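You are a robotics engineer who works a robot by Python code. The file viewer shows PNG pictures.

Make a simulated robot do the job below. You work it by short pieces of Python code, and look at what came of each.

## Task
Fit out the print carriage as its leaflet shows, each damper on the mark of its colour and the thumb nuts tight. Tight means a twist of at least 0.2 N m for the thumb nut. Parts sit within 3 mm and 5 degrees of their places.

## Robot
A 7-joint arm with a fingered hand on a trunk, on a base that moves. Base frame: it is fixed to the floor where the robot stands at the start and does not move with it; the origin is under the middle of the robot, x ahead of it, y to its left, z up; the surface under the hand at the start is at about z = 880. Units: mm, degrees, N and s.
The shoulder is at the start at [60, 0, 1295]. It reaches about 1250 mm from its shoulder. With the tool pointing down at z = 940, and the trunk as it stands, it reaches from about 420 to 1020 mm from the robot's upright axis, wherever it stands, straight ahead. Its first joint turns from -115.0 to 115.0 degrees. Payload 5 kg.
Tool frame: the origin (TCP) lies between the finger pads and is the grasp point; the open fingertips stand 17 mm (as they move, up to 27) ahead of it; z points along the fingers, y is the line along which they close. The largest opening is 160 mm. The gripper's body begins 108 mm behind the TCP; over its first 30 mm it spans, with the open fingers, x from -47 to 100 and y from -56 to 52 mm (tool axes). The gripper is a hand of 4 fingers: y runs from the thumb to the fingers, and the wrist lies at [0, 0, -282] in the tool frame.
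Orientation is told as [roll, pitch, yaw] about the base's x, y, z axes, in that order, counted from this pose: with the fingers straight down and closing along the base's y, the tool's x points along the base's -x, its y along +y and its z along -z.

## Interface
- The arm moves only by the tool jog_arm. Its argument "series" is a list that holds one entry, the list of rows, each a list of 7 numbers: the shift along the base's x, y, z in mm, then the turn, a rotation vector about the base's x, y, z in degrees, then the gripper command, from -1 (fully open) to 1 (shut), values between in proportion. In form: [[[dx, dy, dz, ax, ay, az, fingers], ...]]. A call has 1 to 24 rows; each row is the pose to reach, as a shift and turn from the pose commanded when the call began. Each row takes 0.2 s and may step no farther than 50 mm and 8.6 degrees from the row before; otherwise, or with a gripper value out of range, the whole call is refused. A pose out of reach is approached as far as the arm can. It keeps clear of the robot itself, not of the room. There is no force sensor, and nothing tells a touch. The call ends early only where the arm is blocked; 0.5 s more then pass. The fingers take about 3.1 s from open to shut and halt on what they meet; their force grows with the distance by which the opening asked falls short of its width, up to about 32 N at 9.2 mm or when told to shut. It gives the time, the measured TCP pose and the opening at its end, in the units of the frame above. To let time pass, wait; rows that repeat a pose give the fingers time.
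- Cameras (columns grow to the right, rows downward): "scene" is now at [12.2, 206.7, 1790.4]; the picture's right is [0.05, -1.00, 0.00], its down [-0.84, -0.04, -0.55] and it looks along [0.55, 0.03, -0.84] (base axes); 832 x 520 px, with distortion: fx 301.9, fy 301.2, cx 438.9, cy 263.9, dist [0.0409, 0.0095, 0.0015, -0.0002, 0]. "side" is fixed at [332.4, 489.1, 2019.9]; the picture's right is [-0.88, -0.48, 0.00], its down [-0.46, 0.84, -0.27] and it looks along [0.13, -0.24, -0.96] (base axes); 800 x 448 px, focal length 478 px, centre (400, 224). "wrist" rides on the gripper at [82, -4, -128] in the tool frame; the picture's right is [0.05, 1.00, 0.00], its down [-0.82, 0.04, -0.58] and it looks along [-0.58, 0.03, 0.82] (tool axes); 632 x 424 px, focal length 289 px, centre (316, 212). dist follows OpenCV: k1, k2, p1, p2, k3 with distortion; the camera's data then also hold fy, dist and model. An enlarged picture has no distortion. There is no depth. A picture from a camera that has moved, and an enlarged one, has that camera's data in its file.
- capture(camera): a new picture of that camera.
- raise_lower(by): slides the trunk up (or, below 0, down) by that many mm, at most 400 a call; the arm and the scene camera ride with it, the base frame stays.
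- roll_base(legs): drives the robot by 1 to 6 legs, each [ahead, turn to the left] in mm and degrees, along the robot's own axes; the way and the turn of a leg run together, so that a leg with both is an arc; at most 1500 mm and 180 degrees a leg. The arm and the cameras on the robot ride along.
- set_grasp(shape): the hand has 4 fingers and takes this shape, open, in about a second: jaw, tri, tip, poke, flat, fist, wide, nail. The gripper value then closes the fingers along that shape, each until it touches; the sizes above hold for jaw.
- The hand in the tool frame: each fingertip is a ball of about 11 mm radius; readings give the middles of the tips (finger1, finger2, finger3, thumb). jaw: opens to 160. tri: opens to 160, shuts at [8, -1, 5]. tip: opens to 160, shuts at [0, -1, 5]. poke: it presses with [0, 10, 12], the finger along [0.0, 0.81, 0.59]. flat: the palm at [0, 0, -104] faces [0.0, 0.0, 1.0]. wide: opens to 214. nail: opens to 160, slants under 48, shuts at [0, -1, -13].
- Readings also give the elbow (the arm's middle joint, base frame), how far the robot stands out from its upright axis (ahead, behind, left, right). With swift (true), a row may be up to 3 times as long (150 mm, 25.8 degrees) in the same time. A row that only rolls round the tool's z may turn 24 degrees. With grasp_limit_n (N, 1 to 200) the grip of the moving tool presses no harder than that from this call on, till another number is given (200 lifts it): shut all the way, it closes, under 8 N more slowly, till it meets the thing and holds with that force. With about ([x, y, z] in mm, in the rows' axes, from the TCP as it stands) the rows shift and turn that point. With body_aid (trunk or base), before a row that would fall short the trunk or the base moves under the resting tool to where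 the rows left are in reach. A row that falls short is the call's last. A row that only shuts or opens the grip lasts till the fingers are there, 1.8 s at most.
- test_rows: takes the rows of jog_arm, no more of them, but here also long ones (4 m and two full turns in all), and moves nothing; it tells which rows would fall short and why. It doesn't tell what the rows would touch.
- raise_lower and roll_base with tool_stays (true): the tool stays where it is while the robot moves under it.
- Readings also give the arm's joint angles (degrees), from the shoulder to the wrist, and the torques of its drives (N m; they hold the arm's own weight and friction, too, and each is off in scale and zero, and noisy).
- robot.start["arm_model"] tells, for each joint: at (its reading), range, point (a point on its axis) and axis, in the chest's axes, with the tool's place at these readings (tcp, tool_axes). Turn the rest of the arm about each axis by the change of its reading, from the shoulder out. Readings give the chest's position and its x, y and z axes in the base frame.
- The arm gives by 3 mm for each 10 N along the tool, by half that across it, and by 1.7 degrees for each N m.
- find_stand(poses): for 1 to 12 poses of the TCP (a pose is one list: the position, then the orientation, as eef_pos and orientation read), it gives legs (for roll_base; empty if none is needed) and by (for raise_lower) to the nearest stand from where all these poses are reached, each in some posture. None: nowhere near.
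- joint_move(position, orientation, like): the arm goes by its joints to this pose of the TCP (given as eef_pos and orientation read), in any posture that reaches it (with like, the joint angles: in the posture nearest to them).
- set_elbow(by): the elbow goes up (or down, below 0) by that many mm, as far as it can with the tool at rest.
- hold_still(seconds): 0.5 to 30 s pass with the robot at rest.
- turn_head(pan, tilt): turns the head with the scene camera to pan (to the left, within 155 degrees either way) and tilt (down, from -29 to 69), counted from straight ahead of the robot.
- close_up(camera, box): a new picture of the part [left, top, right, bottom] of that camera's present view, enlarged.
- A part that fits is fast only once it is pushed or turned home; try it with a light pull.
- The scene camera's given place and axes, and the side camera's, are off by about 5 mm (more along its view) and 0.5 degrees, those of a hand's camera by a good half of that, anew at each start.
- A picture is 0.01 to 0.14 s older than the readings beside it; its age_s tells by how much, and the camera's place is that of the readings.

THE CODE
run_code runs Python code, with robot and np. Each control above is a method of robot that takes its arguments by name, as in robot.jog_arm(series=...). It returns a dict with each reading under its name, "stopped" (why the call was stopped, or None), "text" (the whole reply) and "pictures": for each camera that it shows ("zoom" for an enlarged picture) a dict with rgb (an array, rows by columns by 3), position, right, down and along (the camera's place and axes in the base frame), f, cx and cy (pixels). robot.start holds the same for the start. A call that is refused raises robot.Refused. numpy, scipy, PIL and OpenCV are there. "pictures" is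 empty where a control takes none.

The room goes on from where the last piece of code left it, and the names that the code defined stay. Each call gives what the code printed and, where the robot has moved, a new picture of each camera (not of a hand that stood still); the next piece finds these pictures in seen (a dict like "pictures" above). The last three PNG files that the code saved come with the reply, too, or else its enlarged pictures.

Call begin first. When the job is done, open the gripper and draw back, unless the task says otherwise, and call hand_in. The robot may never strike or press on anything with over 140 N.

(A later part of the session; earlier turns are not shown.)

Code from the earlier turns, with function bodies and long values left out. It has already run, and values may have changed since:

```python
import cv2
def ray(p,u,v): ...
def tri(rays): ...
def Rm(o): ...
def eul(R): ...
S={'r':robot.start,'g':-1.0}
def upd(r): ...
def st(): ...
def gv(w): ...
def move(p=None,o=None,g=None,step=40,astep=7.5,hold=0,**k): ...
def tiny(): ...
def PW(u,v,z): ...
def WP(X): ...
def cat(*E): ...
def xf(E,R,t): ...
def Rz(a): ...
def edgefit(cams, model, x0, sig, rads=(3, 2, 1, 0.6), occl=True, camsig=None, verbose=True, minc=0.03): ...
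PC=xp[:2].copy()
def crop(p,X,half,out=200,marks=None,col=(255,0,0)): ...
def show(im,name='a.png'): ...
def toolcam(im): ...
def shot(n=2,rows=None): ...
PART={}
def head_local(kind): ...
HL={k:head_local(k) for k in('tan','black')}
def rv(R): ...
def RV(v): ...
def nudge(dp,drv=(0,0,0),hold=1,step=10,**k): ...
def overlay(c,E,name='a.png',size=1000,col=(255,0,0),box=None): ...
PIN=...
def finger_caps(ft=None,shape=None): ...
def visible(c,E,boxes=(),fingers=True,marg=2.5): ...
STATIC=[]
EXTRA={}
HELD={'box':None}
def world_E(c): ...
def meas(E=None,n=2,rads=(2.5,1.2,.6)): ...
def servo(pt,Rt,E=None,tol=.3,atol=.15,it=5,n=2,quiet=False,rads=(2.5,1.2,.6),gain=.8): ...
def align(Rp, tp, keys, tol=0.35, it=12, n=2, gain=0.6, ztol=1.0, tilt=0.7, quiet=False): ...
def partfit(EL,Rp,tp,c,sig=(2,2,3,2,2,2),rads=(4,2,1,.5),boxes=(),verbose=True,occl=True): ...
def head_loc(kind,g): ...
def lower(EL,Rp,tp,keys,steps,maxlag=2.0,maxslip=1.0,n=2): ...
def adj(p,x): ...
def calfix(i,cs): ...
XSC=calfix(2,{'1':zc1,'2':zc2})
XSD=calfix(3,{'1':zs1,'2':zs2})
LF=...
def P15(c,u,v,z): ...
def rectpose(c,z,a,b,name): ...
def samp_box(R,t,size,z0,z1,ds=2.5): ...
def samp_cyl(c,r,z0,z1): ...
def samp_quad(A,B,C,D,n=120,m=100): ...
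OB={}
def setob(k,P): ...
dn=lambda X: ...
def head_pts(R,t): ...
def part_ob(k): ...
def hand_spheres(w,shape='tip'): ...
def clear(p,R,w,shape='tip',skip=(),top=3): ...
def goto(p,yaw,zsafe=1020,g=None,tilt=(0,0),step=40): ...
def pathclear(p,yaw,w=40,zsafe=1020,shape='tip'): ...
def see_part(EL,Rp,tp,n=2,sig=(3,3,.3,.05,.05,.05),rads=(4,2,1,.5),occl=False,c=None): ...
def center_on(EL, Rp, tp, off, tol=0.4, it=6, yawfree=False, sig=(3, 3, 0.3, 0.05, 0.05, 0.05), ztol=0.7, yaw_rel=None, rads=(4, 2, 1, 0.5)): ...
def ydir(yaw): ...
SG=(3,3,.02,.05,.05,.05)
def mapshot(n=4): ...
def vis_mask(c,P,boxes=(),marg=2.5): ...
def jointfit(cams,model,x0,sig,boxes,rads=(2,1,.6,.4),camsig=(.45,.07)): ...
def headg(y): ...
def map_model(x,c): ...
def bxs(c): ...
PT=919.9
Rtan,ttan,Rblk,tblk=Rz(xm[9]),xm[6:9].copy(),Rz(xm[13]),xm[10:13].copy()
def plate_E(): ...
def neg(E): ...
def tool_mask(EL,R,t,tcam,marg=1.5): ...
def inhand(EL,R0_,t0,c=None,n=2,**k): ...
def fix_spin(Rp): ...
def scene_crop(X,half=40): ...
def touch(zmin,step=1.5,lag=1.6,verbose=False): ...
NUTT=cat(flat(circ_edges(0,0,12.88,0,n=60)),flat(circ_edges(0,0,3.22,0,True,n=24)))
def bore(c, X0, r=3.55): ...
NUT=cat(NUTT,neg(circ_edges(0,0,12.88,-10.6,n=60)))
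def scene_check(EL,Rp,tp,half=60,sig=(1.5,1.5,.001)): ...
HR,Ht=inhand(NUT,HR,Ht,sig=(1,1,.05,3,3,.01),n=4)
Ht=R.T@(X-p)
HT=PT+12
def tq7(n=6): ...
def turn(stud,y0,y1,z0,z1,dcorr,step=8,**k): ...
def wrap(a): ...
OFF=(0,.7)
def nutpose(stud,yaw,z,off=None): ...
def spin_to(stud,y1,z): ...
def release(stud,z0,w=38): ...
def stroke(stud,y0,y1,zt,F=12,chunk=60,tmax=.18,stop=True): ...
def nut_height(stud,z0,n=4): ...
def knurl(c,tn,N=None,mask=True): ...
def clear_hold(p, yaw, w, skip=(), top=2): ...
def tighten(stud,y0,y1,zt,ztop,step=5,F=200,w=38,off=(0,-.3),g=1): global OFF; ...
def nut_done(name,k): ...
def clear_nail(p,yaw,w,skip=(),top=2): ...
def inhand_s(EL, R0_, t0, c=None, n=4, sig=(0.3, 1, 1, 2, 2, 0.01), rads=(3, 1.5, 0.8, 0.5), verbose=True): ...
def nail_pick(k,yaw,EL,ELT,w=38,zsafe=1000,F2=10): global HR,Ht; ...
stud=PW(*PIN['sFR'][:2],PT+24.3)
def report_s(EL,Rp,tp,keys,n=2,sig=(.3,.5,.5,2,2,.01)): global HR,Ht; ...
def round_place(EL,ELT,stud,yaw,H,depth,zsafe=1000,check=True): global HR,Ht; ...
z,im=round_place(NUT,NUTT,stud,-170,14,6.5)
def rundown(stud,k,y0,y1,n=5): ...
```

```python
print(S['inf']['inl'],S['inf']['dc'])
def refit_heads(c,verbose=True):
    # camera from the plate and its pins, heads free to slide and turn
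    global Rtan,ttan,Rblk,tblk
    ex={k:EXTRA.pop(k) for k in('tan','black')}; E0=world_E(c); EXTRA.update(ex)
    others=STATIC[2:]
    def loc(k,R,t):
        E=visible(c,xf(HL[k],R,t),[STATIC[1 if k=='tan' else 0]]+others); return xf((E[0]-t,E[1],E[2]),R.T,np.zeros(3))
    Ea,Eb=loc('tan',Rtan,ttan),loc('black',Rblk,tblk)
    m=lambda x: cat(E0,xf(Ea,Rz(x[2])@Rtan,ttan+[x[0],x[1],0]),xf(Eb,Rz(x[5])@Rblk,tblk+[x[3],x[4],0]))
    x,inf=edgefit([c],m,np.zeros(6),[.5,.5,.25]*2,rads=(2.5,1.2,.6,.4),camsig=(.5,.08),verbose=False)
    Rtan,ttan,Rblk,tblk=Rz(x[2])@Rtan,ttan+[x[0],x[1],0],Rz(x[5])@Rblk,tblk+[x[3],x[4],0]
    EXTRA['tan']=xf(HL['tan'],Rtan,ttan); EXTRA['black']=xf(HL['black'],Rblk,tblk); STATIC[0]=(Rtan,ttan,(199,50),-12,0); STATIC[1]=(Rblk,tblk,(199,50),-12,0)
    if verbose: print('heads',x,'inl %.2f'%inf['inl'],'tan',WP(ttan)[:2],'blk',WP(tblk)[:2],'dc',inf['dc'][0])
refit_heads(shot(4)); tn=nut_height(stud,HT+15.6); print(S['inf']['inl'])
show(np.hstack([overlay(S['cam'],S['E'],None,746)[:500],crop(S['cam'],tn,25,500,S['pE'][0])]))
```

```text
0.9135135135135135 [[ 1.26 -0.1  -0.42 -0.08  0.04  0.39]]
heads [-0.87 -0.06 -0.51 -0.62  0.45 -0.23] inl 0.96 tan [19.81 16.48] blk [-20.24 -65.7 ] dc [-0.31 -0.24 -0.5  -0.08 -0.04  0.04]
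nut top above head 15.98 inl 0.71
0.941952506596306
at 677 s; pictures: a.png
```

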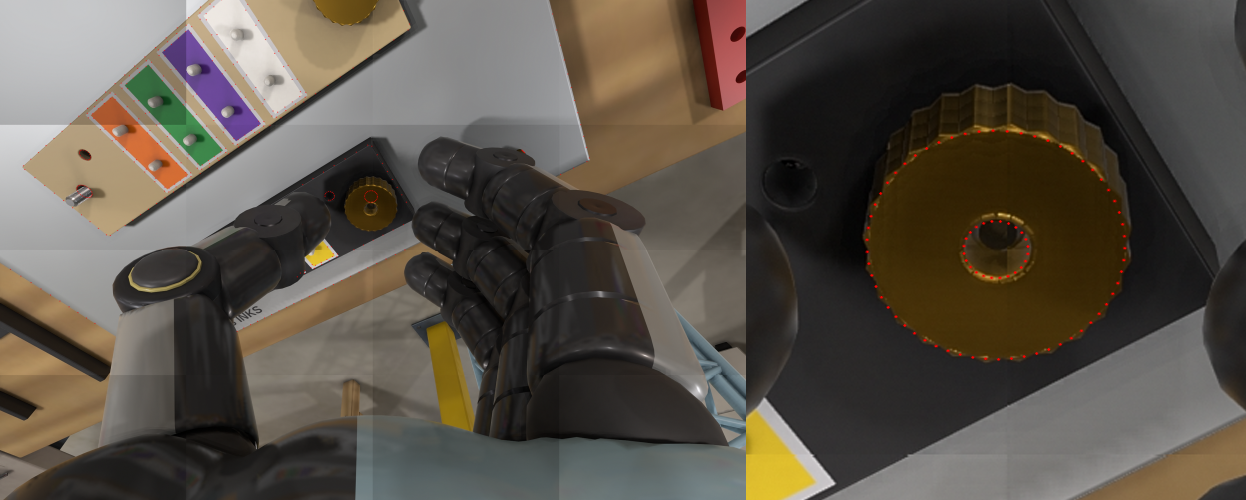

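```python
def release(stud,z0,w=38):
    move(g=gv(w),hold=3); nudge([0,0,15]); refit_heads(shot(2),False); return nut_height(stud,z0)
for i in range(2):
    y,hit=stroke(stud,110,-190,HT+19.3,F=20,chunk=100,stop=False)
    tn=release(stud,max(tn[2]-.8,HT+14.3))
nudge([0,0,30],step=20); upd(robot.set_grasp(shape='tip')); S['g']=-1; move(g=gv(38),hold=1)
print([(y,clear_hold(np.r_[stud[:2],HT+21],y,22,['sFR'],1)[0]) for y in range(130,-215,-15)])
tiny()
```

```text
gap 19.8 | 10: tq -0.03 lag 0.0 dz -0.3 gap 19.9 | -90: tq 0.09 lag -0.2 dz 0.1 gap 20.0 | -190: tq -0.15 lag 0.1 dz -0.2 gap 20.1 
nut top above head 15.42 inl 0.73
gap 19.2 | 10: tq -0.04 lag -0.1 dz -1.3 gap 17.7 | -90: tq -0.03 lag 0.0 dz -0.2 gap 19.1 | -190: tq -0.17 lag -0.1 dz 0.9 gap 17.3 
nut top above head 14.92 inl 0.66
[(130, (1.6, 'black')), (115, (1.6, 'black')), (100, (1.6, 'black')), (85, (1.6, 'black')), (70, (1.7, 'black')), (55, (2.2, 'black')), (40, (-1.0, 'black')), (25, (2.2, 'black')), (10, (-1.8, 'black')), (-5, (1.3, 'tan')), (-20, (1.1, 'tan')), (-35, (0.1, 'tan')), (-50, (-0.5, 'tan')), (-65, (-6.1, 'nut2')), (-80, (-9.2, 'nut2')), (-95, (0.7, 'nut2')), (-110, (-9.0, 'nut2')), (-125, (1.7, 'black')), (-140, (1.7, 'black')), (-155, (1.7, 'black')), (-170, (1.6, 'black')), (-185, (1.7, 'black')), (-200, (1.7, 'black'))]
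at 729 s; pictures: scene, wrist, side, t.png
```

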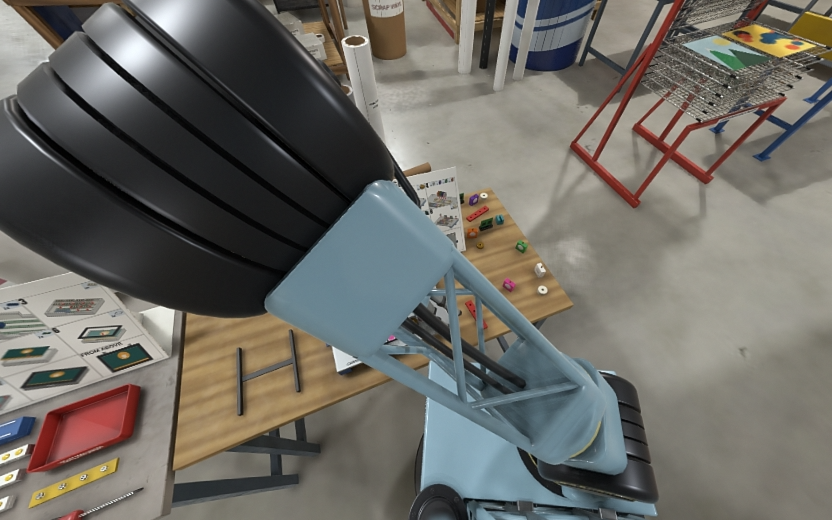

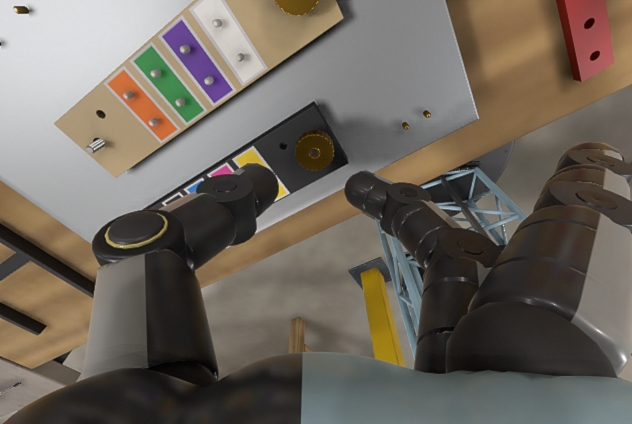

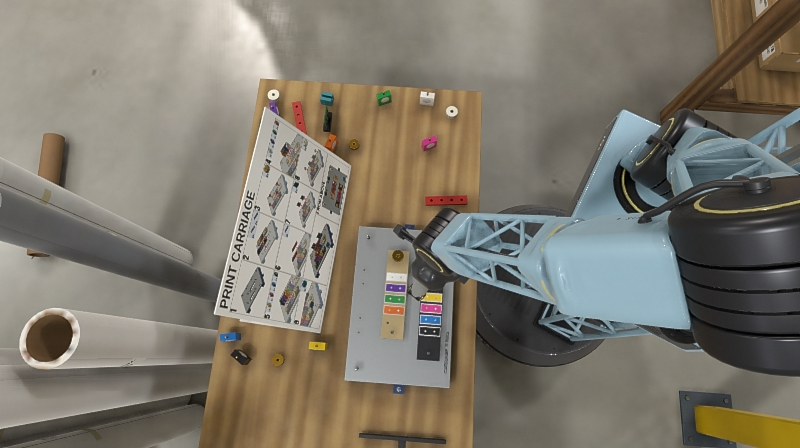

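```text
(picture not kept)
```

```python
print(S['r']['text'])
upd(robot.set_grasp(shape='jaw')); S['g']=-1; move(g=gv(38),hold=1)
y,hit=stroke(stud,110,-170,HT+19.0,F=25,chunk=70,stop=False); tn=release(stud,HT+14.3)
nudge([0,0,30],step=20); upd(robot.set_grasp(shape='tip')); S['g']=-1; move(g=gv(38),hold=1)
def tighten(stud,y0,y1,zt,ztop=None,step=5,w=38,off=(0,-.3),goal=.38):
    global OFF; O=OFF; OFF=off; ztop=HT+14.3 if ztop is None else ztop
    try:
        spin_to(stud,y0,zt+18); pt,Rt=nutpose(stud,y0,zt); move(pt,Rt,step=6,hold=1)
        servo(pt,Rt,tol=.45,atol=1,it=3,quiet=True); dcorr=S['cp']-pt; dcorr[2]=0
        move(g=1,hold=6,grasp_limit_n=200); upd(robot.hold_still(seconds=3)); tn=np.r_[stud[:2],ztop]; y=y0; ph0=None; tot=0; log=[]; done=False
        while True:
            t=tq7(3)+.3; r=S['r']; ft=np.array(r['fingertips']); p,R=meas(n=2); ph,amp=knurl(S['cam'],tn,24)
            if ph0 is not None: d=(ph-ph0+step/2+7.5)%15-7.5-step/2; tot+=d
            ph0=ph; gap=ft[1,1]-ft[3,1]-24
            log.append('%d n%.0f t%.2f l%.1f z%.1f g%.0f'%(y,tot,t,wrap(eul(R)[2]-y),p[2]-HT,gap))
            if t>goal and tq7(6)+.3>goal: done=True; break
            if y<=y1+.1 or gap<13: break
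            turn(stud,y,y-step,zt,zt,dcorr); y-=step
        print(' | '.join(log))
        a=tq7(8); l1=wrap(eul(meas()[1])[2]-y); move(g=gv(w),hold=4); b=tq7(8); l2=wrap(eul(meas()[1])[2]-y)
        print('twist by torque %.2f, by give %.2f'%(a-b,(l1-l2)/1.7),'nut turned %.0f'%tot)
        nudge([0,0,18])
    finally: OFF=O
    return done
done=tighten(stud,135,65,HT+18.4); print(done); st(); tiny()
```

```text
t: 729.3
eef_pos: [350.1, 299.4, 995.7]
orientation: [0.1, 0.0, 169.9]
gripper_width: 38.8
shape: tip
fingertips: [[29.6, 124.6, -13.9], [0.0, 27.9, 5.9], [-29.9, 124.2, -13.6], [-0.4, -31.2, 4.6]]
joint angles: [-83.1, 35.5, -41.9, 139.2, 62.2, 26.1, 87.5]
joint torques: [-3.86, -22.8, -7.53, -5.41, 0.24, -0.05, -0.32]
elbow: [126.9, 311.4, 1683.9]
joints allow a turn about the tool's z of: [90.0, -360.0]
trunk travel left (down, up): [-650.0, 340.0]
robot x, y, heading: [-1.4, -2.7, -0.2]
stands out: [457.0, 310.0, 403.0, 350.0]
chest position: [0.8, -0.6, 1295.2]
chest axes: [[1.0, 0.0, 0.0], [0.0, 1.0, -0.0003], [0.0, 0.0003, 1.0]]
head pan, tilt: [2.7, 56.7]
gap 19.3 | 40: tq 0.19 lag 0.2 dz 1.5 gap 17.3 | -30: tq 0.13 lag 0.0 dz 3.0 gap 18.4 | -100: tq 0.07 lag 0.3 dz 1.6 gap 19.2 | -170: tq 0.21 lag 0.2 dz 5.9 gap 5.0 HIT
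nut top above head 14.84 inl 0.73
135 n0 t0.26 l-0.1 z17.9 g17 | 130 n-1 t0.31 l0.8 z18.0 g18 | 125 n-5 t0.32 l0.4 z18.3 g18 | 120 n-9 t0.39 l0.7 z18.2 g18
twist by torque 0.42, by give 0.36 nut turned -9
True
t 807.2 pos [350.7, 300.4, 967.6] ori [-0.1, 0.0, 120.1] w 37.9 q [-27.1, 33.6, 20.9, 138.8, -51.3, 14.6, -115.1] tq [-2.3, -25.97, 5.09, -2.64, 0.4, 0.03, -0.28]
at 807 s; pictures: scene, wrist, side, t.png
```

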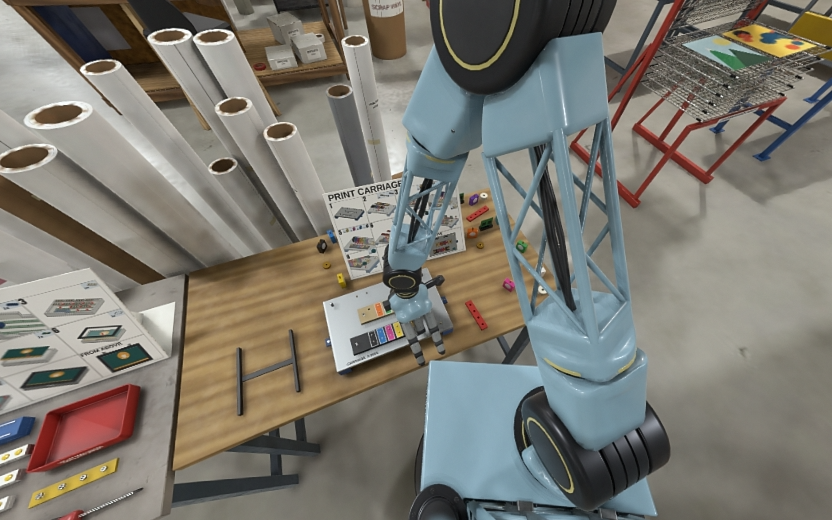

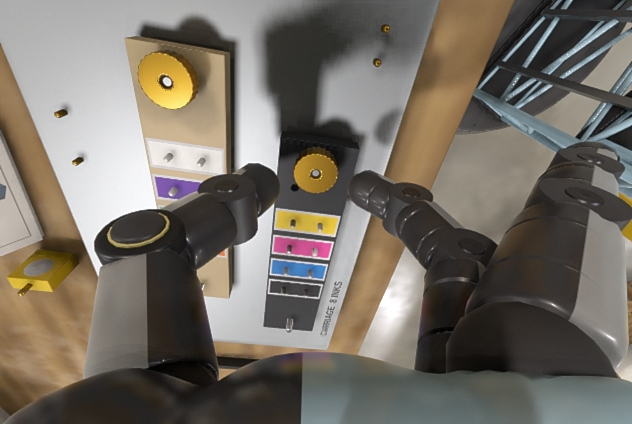

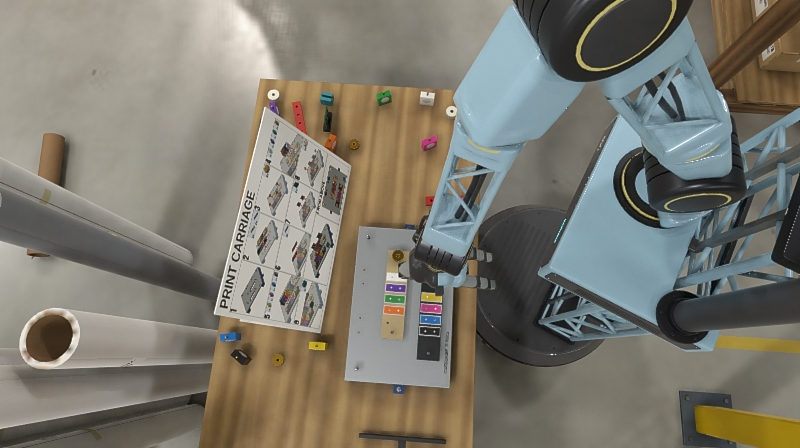

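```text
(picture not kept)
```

```python
done=tighten(stud,130,95,HT+18.9,goal=.52); print(done)
refit_heads(shot(4)); tn=nut_height(stud,HT+14.3); nut_done('nut3','sFR'); tiny()
```

```text
130 n0 t0.13 l-0.0 z18.8 g18 | 125 n-1 t0.26 l0.7 z18.7 g18 | 120 n-5 t0.35 l0.5 z18.8 g18 | 115 n-10 t0.37 l0.8 z18.7 g18 | 110 n-14 t0.40 l0.7 z18.8 g18 | 105 n-19 t0.46 l0.7 z19.1 g17 | 100 n-19 t0.46 l0.8 z19.1 g18 | 95 n-17 t0.50 l0.8 z19.2 g17
twist by torque 0.49, by give 0.56 nut turned -17
False
heads [ 0.13  0.02 -0.02  0.14  0.04 -0.07] inl 0.97 tan [19.76 16.61] blk [-20.36 -65.46] dc [ 0.65 -0.65 -0.11  0.04  0.06 -0.07]
nut top above head 14.08 inl 0.92
at 844 s; pictures: scene, wrist, side, t.png
```

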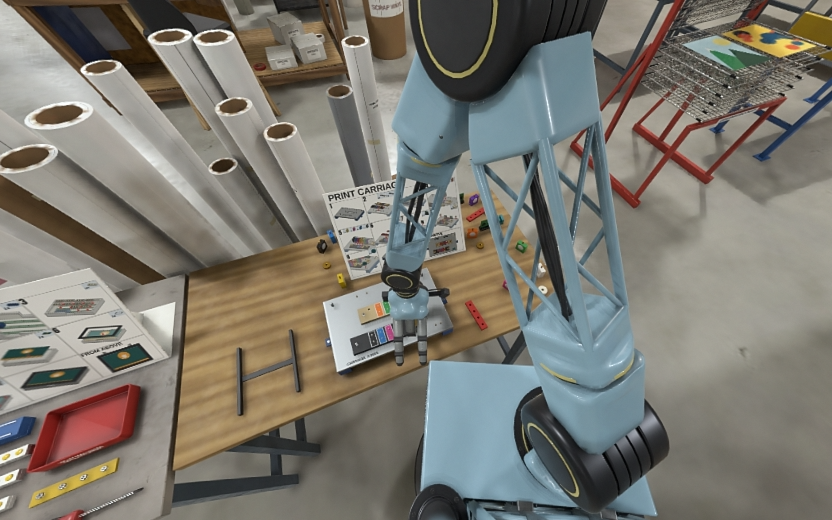

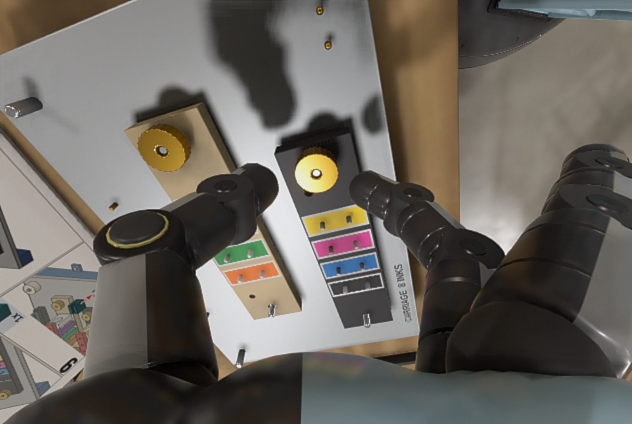

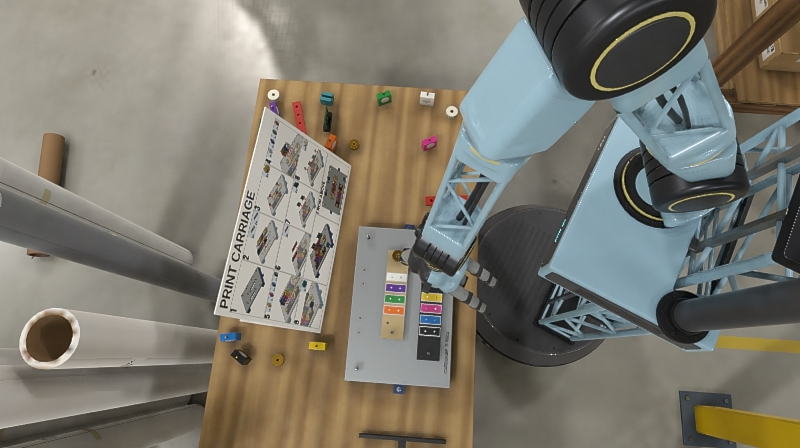

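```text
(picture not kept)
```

```python
nudge([0,0,35],step=20); upd(robot.set_grasp(shape='nail')); S['g']=-1; move(g=gv(38),hold=1)
move([520,130,1030],55)
nail_pick('nut1',55,NUT,NUTT,zsafe=1030)
stud=PW(*PIN['sBL'][:2],PT+24.3)
print([(y,clear_nail(np.r_[stud[:2],HT+5],y,20,['sBL'],1)[0]) for y in range(-200,130,15)])
show(crop(S['tcam'],Ht,22,400,S['hE'][0]))
```

```text
clear (86.5, 'leaflet') (20.1, 'leaflet')
centred 2 [ 0.1  -0.57  0.22] dyaw 0.0 part [685.29  87.43 894.21] inl 0.94
centred 0 [ 0.09  0.29 -0.44] dyaw 0.0 part [685.27  86.55 894.21] inl 0.99
down [685.04  87.67 878.3 ] [ 0.61 -0.92  1.78] [  0.54  -1.51 -15.92]
in hand [ -0.39  -1.32 -15.98] lean x,y 0.6 1.1 scale -0.000 inl 0.99
in hand [ -0.37  -1.42 -15.79] lean x,y 1.8 1.2 scale -0.006 inl 0.93
w 19.2
[(-200, (-9.6, 'black')), (-185, (-9.8, 'black')), (-170, (-9.6, 'tan')), (-155, (-6.0, 'tan')), (-140, (-9.8, 'tan')), (-125, (-9.8, 'tan')), (-110, (0.3, 'plate')), (-95, (0.3, 'plate')), (-80, (0.4, 'plate')), (-65, (0.4, 'plate')), (-50, (0.4, 'plate')), (-35, (-9.7, 'aL')), (-20, (0.3, 'plate')), (-5, (-6.1, 'aL')), (10, (0.3, 'plate')), (25, (0.3, 'plate')), (40, (0.3, 'plate')), (55, (0.3, 'plate')), (70, (-9.9, 'black')), (85, (-9.8, 'black')), (100, (-9.9, 'black')), (115, (-9.9, 'black'))]
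at 865 s; pictures: scene, wrist, side, a.png
```

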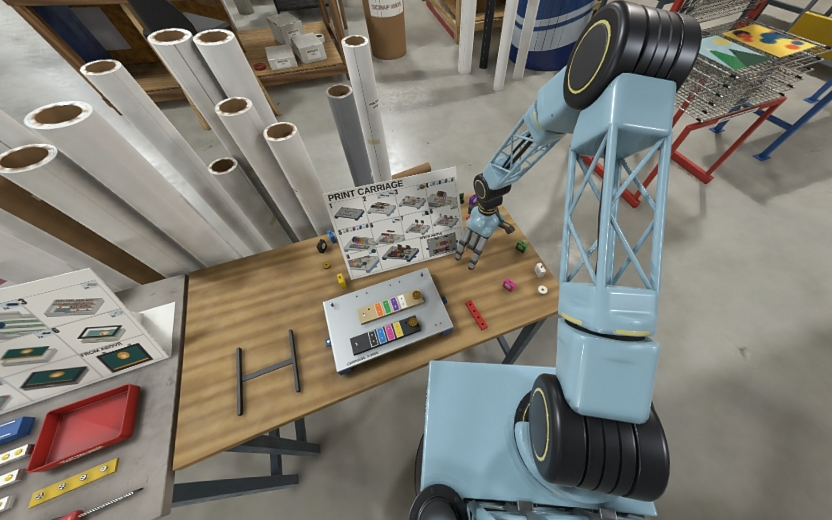

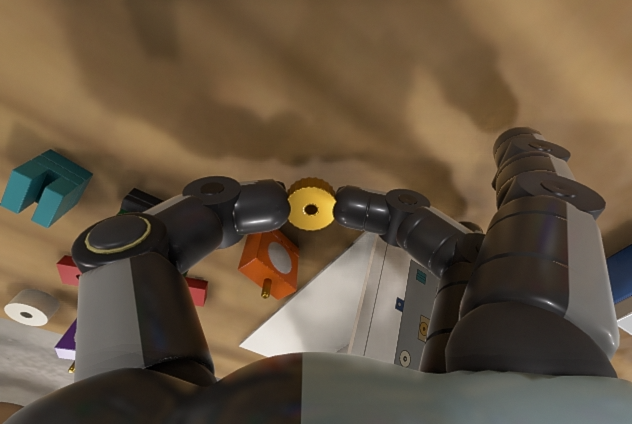

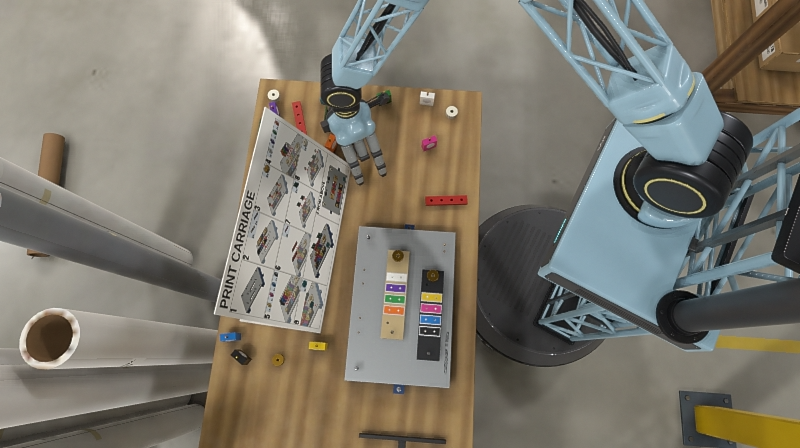

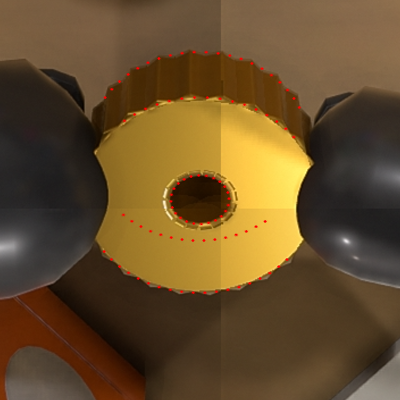

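```python
nudge([0,0,60],step=15); move([560,90,1000]); move(PW(100,-10,1000),35)
z,im=round_place(NUT,NUTT,stud,35,14,6.5,check=False)
if z<-3.5:
    move(g=gv(38),hold=3); HELD['box']=None; nudge([0,0,20]); refit_heads(shot(2)); tn=nut_height(stud,HT+18.4)
show(crop(S['cam'],stud+[0,0,6],25,400,S['pE'][0]))
```

```text
(53.6, 'nut2')
in hand [ -0.44  -1.49 -16.26] lean x,y 0.8 1.0 scale -0.005 inl 0.91
align 3 it True err [-0.25  0.07  0.26] rot [ 0.05  0.15 -0.01] n 378 inl 0.96
align 10 it True err [-0.25 -0.24 -0.45] rot [ 0.03  0.11 -0.03] n 383 inl 0.95
off(u,v,z) [ 0.33  0.35 -0.11] rot [ 0.54 -0.15] | slip [-0.04 -0.12 -0.07] | lag [-0.31 -1.05  0.47] inl 0.96 0.93
off(u,v,z) [ 0.47  0.31 -2.49] rot [-1.57  3.61] | slip [-0.05  0.04 -0.08] | lag [ 0.61 -0.74 -0.03] inl 0.95 0.91
off(u,v,z) [ 0.57  0.03 -3.74] rot [-1.4   3.74] | slip [-0.   -0.04  0.02] | lag [ 0.42 -0.95  0.74] inl 0.96 0.90
off(u,v,z) [ 0.39 -0.12 -6.71] rot [0.18 0.74] | slip [0.03 0.05 0.07] | lag [-0.48 -1.27 -0.13] inl 0.96 0.89
heads [ 0.04  0.18 -0.02 -0.03  0.25 -0.04] inl 0.92 tan [19.61 16.73] blk [-20.59 -65.38] dc [-0.28 -0.39 -0.36  0.09  0.07 -0.07]
nut top above head 18.48 inl 0.85
at 884 s; pictures: scene, wrist, side, a.png
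```

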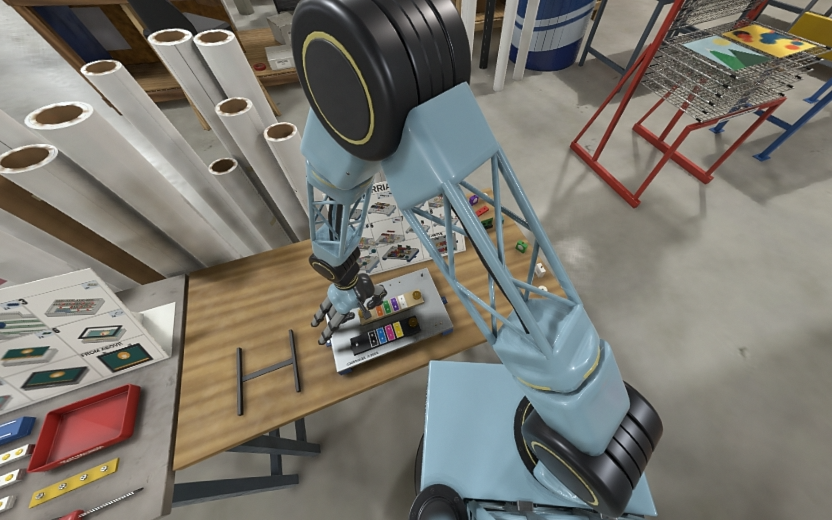

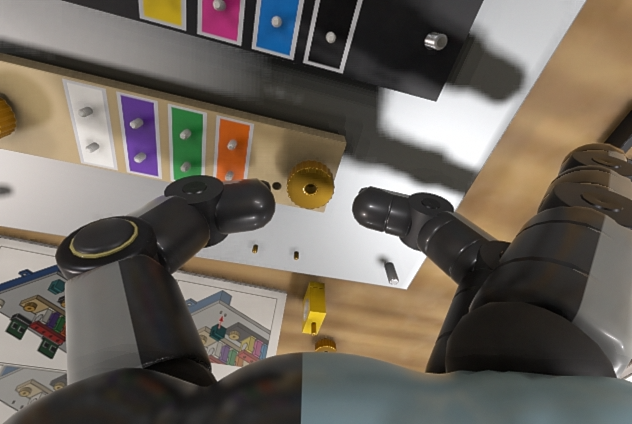

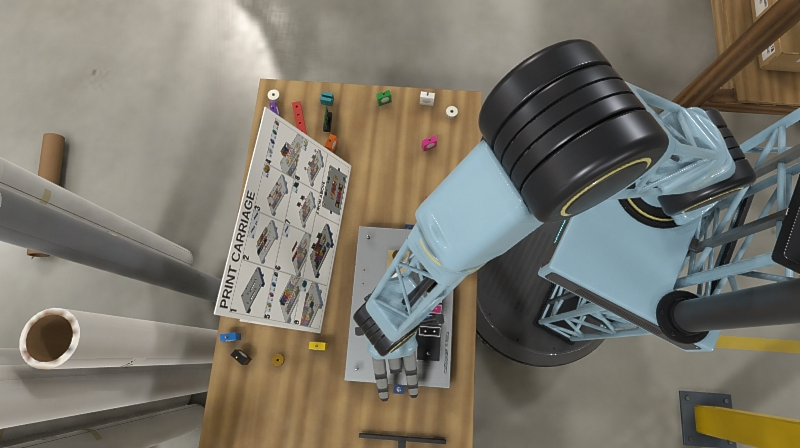

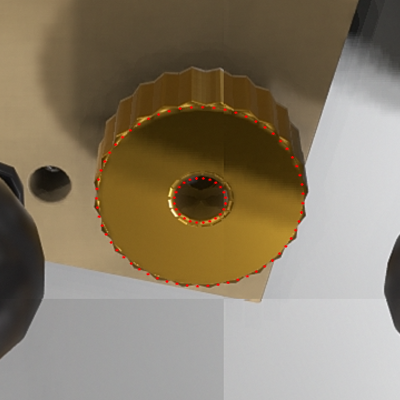

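```python
print([(y,clear(np.r_[stud[:2],HT+21],y,38,'jaw',skip=['sBL'],top=1)[0][0]) for y in range(150,-200,-10)])
def rundown(stud,k,y0,y1,n=5):
    nudge([0,0,35],step=20); upd(robot.set_grasp(shape='jaw')); S['g']=-1; move(g=gv(38),hold=1)
    a,b=[clear(np.r_[stud[:2],HT+21],y,38,'jaw',skip=[k],top=1)[0] for y in (y0,y1)]; print(a,b); assert min(a[0],b[0])>.8
    z=HT+18.4
    for i in range(n):
        y,hit=stroke(stud,y0,y1,HT+19.0,F=16,chunk=100,stop=False)
        tn=release(stud,max(z-.8,HT+14.3)); z=tn[2]
    nudge([0,0,30],step=20); upd(robot.set_grasp(shape='tip')); S['g']=-1; move(g=gv(38),hold=1)
    print([(y,clear_hold(np.r_[stud[:2],HT+21],y,22,[k],1)[0][0]) for y in range(150,-215,-10)])
    return tn
tn=rundown(stud,'sBL',140,-158,5); tiny()
```

```text
[(150, -3.3), (140, -1.8), (130, 2.2), (120, 2.3), (110, 2.9), (100, 2.6), (90, 2.1), (80, 1.7), (70, 1.7), (60, 1.7), (50, 1.7), (40, 1.7), (30, 1.7), (20, 1.7), (10, 1.7), (0, 1.7), (-10, 1.7), (-20, 1.7), (-30, 1.8), (-40, 2.2), (-50, 2.4), (-60, 2.6), (-70, 2.2), (-80, 2.2), (-90, -1.9), (-100, -3.0), (-110, -0.3), (-120, -3.4), (-130, -1.2), (-140, 2.2), (-150, 2.2), (-160, 2.2), (-170, 2.2), (-180, -1.3), (-190, -3.2)]
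(-1.8, 'tan') (2.2, 'tan')
Traceback (most recent call last):
  File "code73", line 12, in <module>
    tn=rundown(stud,'sBL',140,-158,5); tiny()
  File "code73", line 4, in rundown
    a,b=[clear(np.r_[stud[:2],HT+21],y,38,'jaw',skip=[k],top=1)[0] for y in (y0,y1)]; print(a,b); assert min(a[0],b[0])>.8
                                                                                                         ^^^^^^^^^^^^^^^^^
AssertionError
at 889 s; pictures: scene, wrist, side
```

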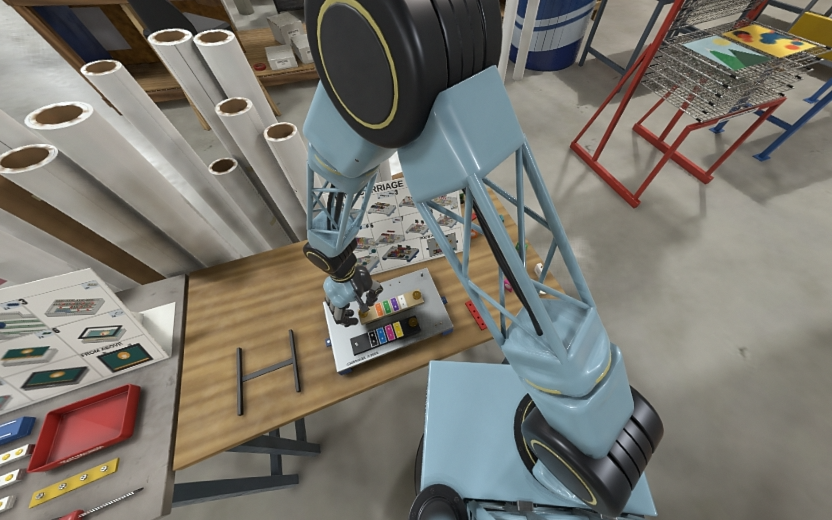

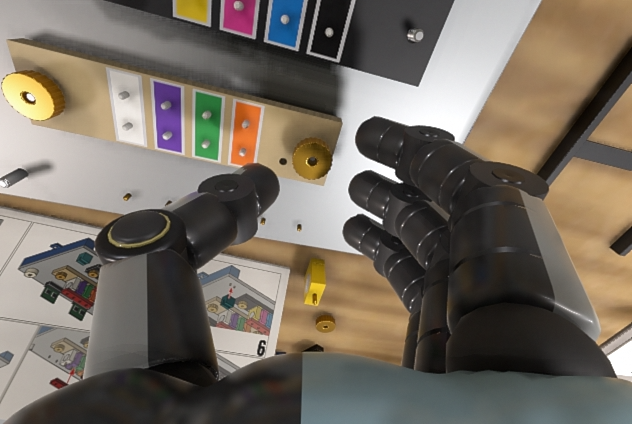

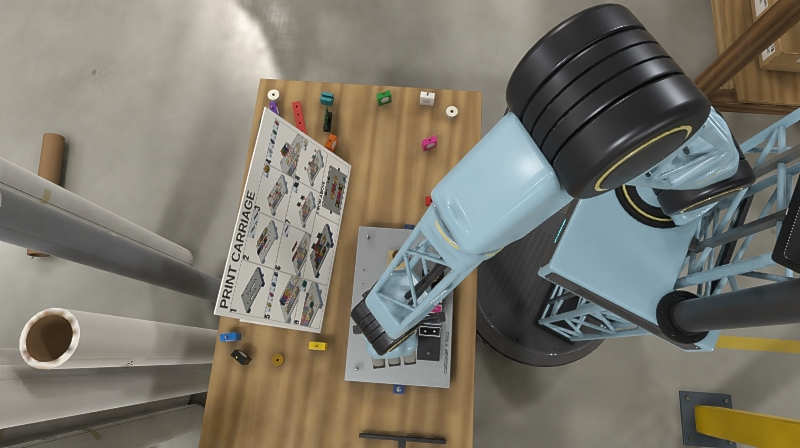

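```python
tn=rundown(stud,'sBL',122,-158,5); tiny()
```

```text
(2.2, 'tan') (2.2, 'tan')
gap 18.2 | 22: tq -0.06 lag 0.0 dz -0.6 gap 19.2 | -78: tq -0.19 lag -0.3 dz 0.3 gap 19.2 | -158: tq -0.15 lag -0.5 dz -0.3 gap 19.2 
nut top above head 17.86 inl 0.82
gap 22.7 | 22: tq 0.13 lag -0.1 dz -0.5 gap 18.3 | -78: tq -0.06 lag -0.3 dz 1.5 gap 18.3 | -158: tq 0.11 lag -0.2 dz 0.8 gap 18.3 
nut top above head 17.22 inl 0.76
gap 20.7 | 22: tq -0.07 lag -0.4 dz -0.1 gap 19.3 | -78: tq 0.03 lag -0.1 dz -0.2 gap 19.1 | -158: tq -0.11 lag -0.1 dz -1.4 gap 19.1 
nut top above head 16.39 inl 0.79
gap 26.4 | 22: tq -0.16 lag -0.1 dz -0.6 gap 18.5 | -78: tq -0.10 lag 0.1 dz 0.9 gap 18.9 | -158: tq -0.10 lag 0.0 dz 0.4 gap 19.7 
nut top above head 15.66 inl 0.83
gap 19.0 | 22: tq 0.14 lag -0.3 dz 1.3 gap 19.8 | -78: tq -0.08 lag -0.2 dz -0.6 gap 18.2 | -158: tq -0.22 lag -0.2 dz -0.4 gap 19.7 
nut top above head 14.92 inl 0.87
[(150, -2.5), (140, 0.4), (130, -0.8), (120, -1.8), (110, -1.8), (100, -0.1), (90, 1.7), (80, 1.7), (70, -3.1), (60, 1.7), (50, 1.7), (40, 1.7), (30, 1.7), (20, 1.8), (10, 1.7), (0, 0.2), (-10, 1.7), (-20, 1.7), (-30, 1.7), (-40, 1.7), (-50, 1.8), (-60, 1.7), (-70, 1.7), (-80, 1.8), (-90, 1.7), (-100, 1.7), (-110, 1.8), (-120, 2.2), (-130, -2.5), (-140, -1.4), (-150, 1.5), (-160, 1.8), (-170, -1.6), (-180, -2.5), (-190, -0.5), (-200, 1.2), (-210, -2.5)]
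at 1009 s; pictures: scene, wrist, side, t.png
```

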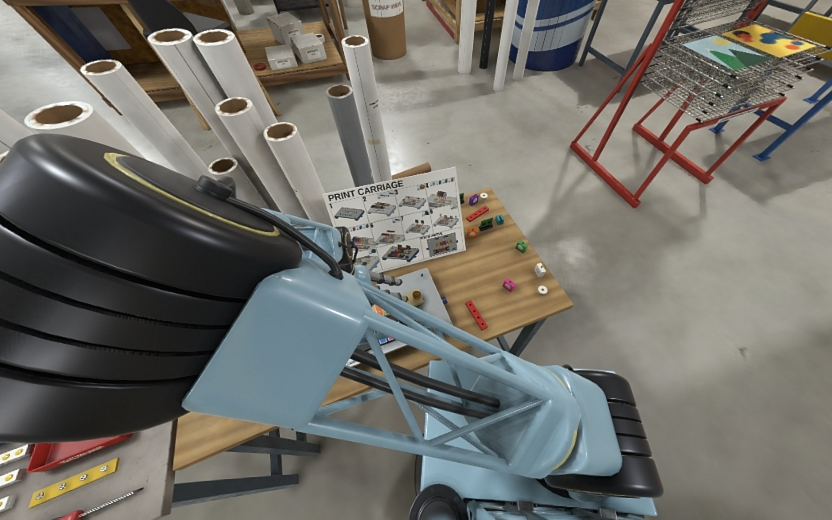

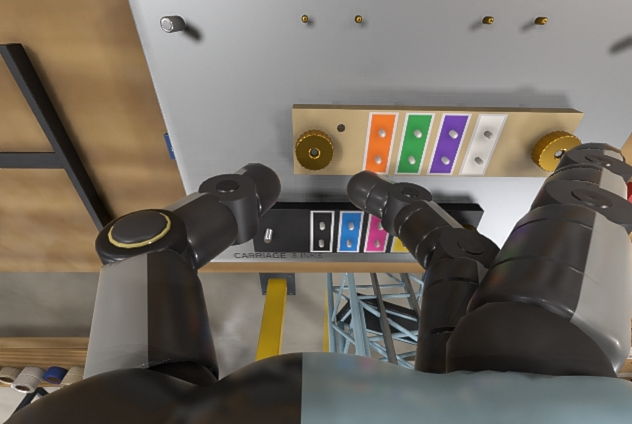

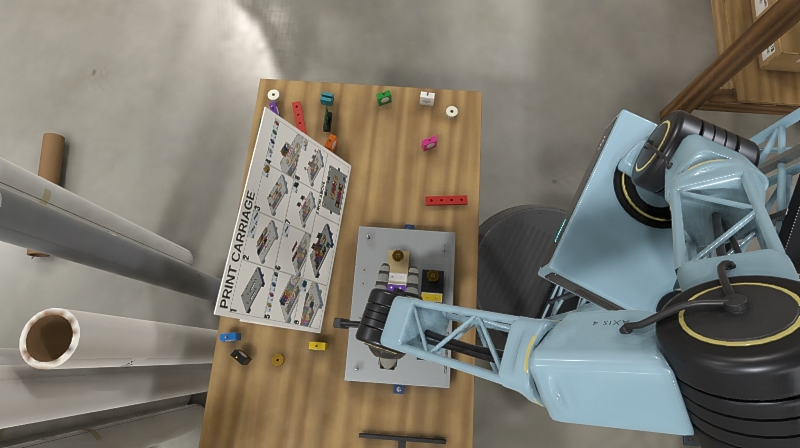

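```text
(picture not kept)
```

```python
upd(robot.set_grasp(shape='jaw')); S['g']=-1; move(g=gv(38),hold=1)
y,hit=stroke(stud,122,-68,HT+19.0,F=16,chunk=65,stop=False); tn=release(stud,HT+14.3)
nudge([0,0,30],step=20); upd(robot.set_grasp(shape='tip')); S['g']=-1; move(g=gv(38),hold=1)
done=tighten(stud,-18,-113,HT+18.9,goal=.43); print(done); tiny()
```

```text
gap 23.0 | 57: tq -0.09 lag -0.1 dz 0.2 gap 20.6 | -8: tq 0.11 lag 0.1 dz 0.0 gap 17.7 | -68: tq 0.16 lag 0.2 dz 1.1 gap 19.2 
nut top above head 14.37 inl 0.86
-18 n0 t0.13 l-0.0 z18.1 g18 | -23 n-2 t0.17 l0.5 z18.4 g18 | -28 n-7 t0.27 l0.5 z18.4 g18 | -33 n-11 t0.19 l0.5 z18.5 g18 | -38 n-16 t0.29 l0.3 z18.5 g18 | -43 n-21 t0.24 l0.5 z18.6 g18 | -48 n-26 t0.22 l0.7 z18.5 g18 | -53 n-30 t0.39 l0.8 z18.6 g18 | -58 n-35 t0.27 l0.4 z18.7 g18 | -63 n-39 t0.31 l0.8 z18.6 g18 | -68 n-44 t0.37 l0.5 z18.7 g18 | -73 n-48 t0.43 l0.5 z18.7 g18 | -78 n-53 t0.39 l0.6 z18.8 g18 | -83 n-57 t0.40 l0.7 z18.8 g18 | -88 n-61 t0.44 l1.0 z18.9 g18
twist by torque 0.46, by give 0.63 nut turned -61
True
at 1097 s; pictures: scene, wrist, side, t.png
```

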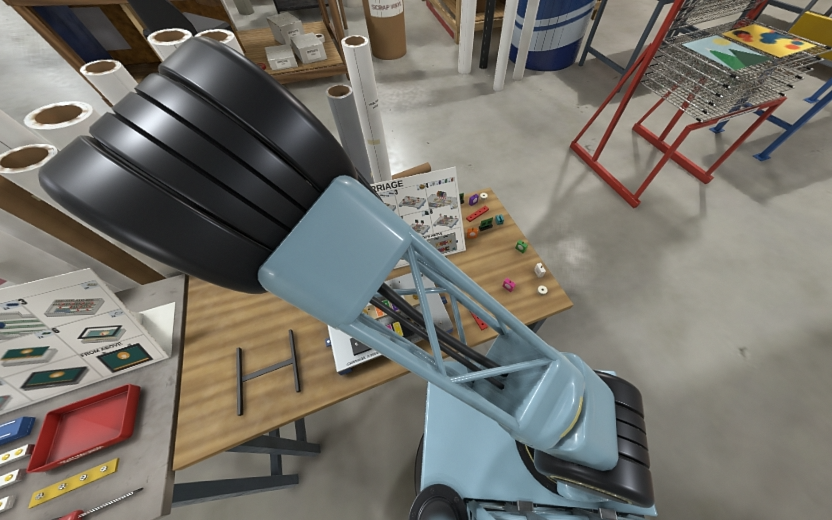

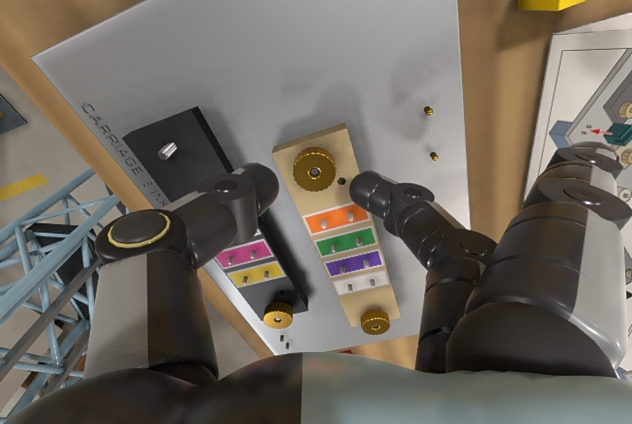

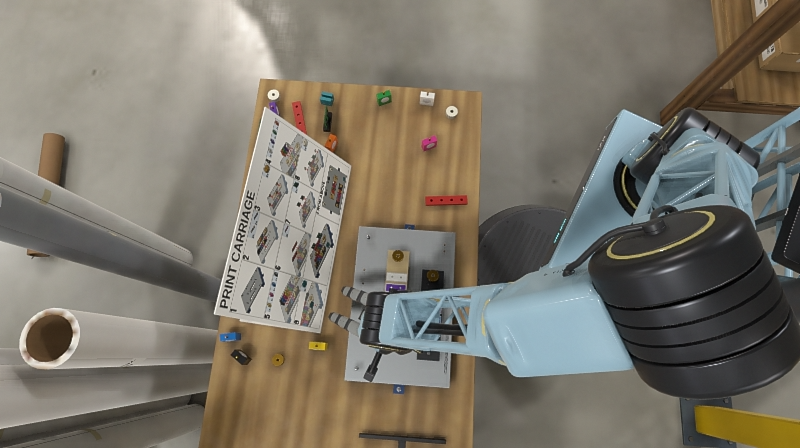

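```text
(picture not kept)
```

```python
nut_done('nut1','sBL')
nudge([0,0,45],step=20); move(PW(-100,0,1040),24.6,g=-1)
LV=[]
for u,v,z,yw in [(-200,120,1040,24.6),(-260,200,1020,-10),(-150,90,1000,24.6)]:
    pc=pathclear(PW(u,v,z),yw,160,z); print(pc); assert pc[0]>15
    move(PW(u,v,z),yw,hold=1); c=shot(2); c['ft']=np.array(S['r']['fingertips']); c['shape']='tip'; LV.append(c)
sd=adj(robot.start['pictures']['side'],XSD); sc_=adj(robot.start['pictures']['scene'],XSC)
for q in [(57,114),(28,158),(102,68),(171,37),(214,38),(233,104),(281,131),(223,165)]:
    X,e=tri([ray(sc_,*q),ray(sd,49,335)]); print(q,WP(X),np.round(e))
show(np.hstack([overlay(c,np.vstack([LF[3]*(1-s)+LF[0]*s for s in np.linspace(0,1,30)]+[PART[k][:3] for k in('nut4','yellow','blue','blackd')]),None,700,(0,255,255)) for c in LV[:2]]))
```

```text
(77.7, 'nut1')
(80.4, 'aL')
(55.0, 'b1')
(57, 114) [-201.26  185.84 1603.96] [126. 126.]
(28, 158) [-203.75  124.11 1627.03] [156. 156.]
(102, 68) [-182.93  249.93 1586.25] [84. 84.]
(171, 37) [-143.89  309.56 1564.64] [32. 32.]
(214, 38) [-118.74  341.65 1538.5 ] [4. 4.]
(233, 104) [-144.93  433.19 1394.15] [30. 30.]
(281, 131) [-121.63  569.54 1222.38] [2. 2.]
(223, 165) [-193.5   450.15 1291.48] [95. 95.]
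at 1106 s; pictures: scene, wrist, side, a.png
```

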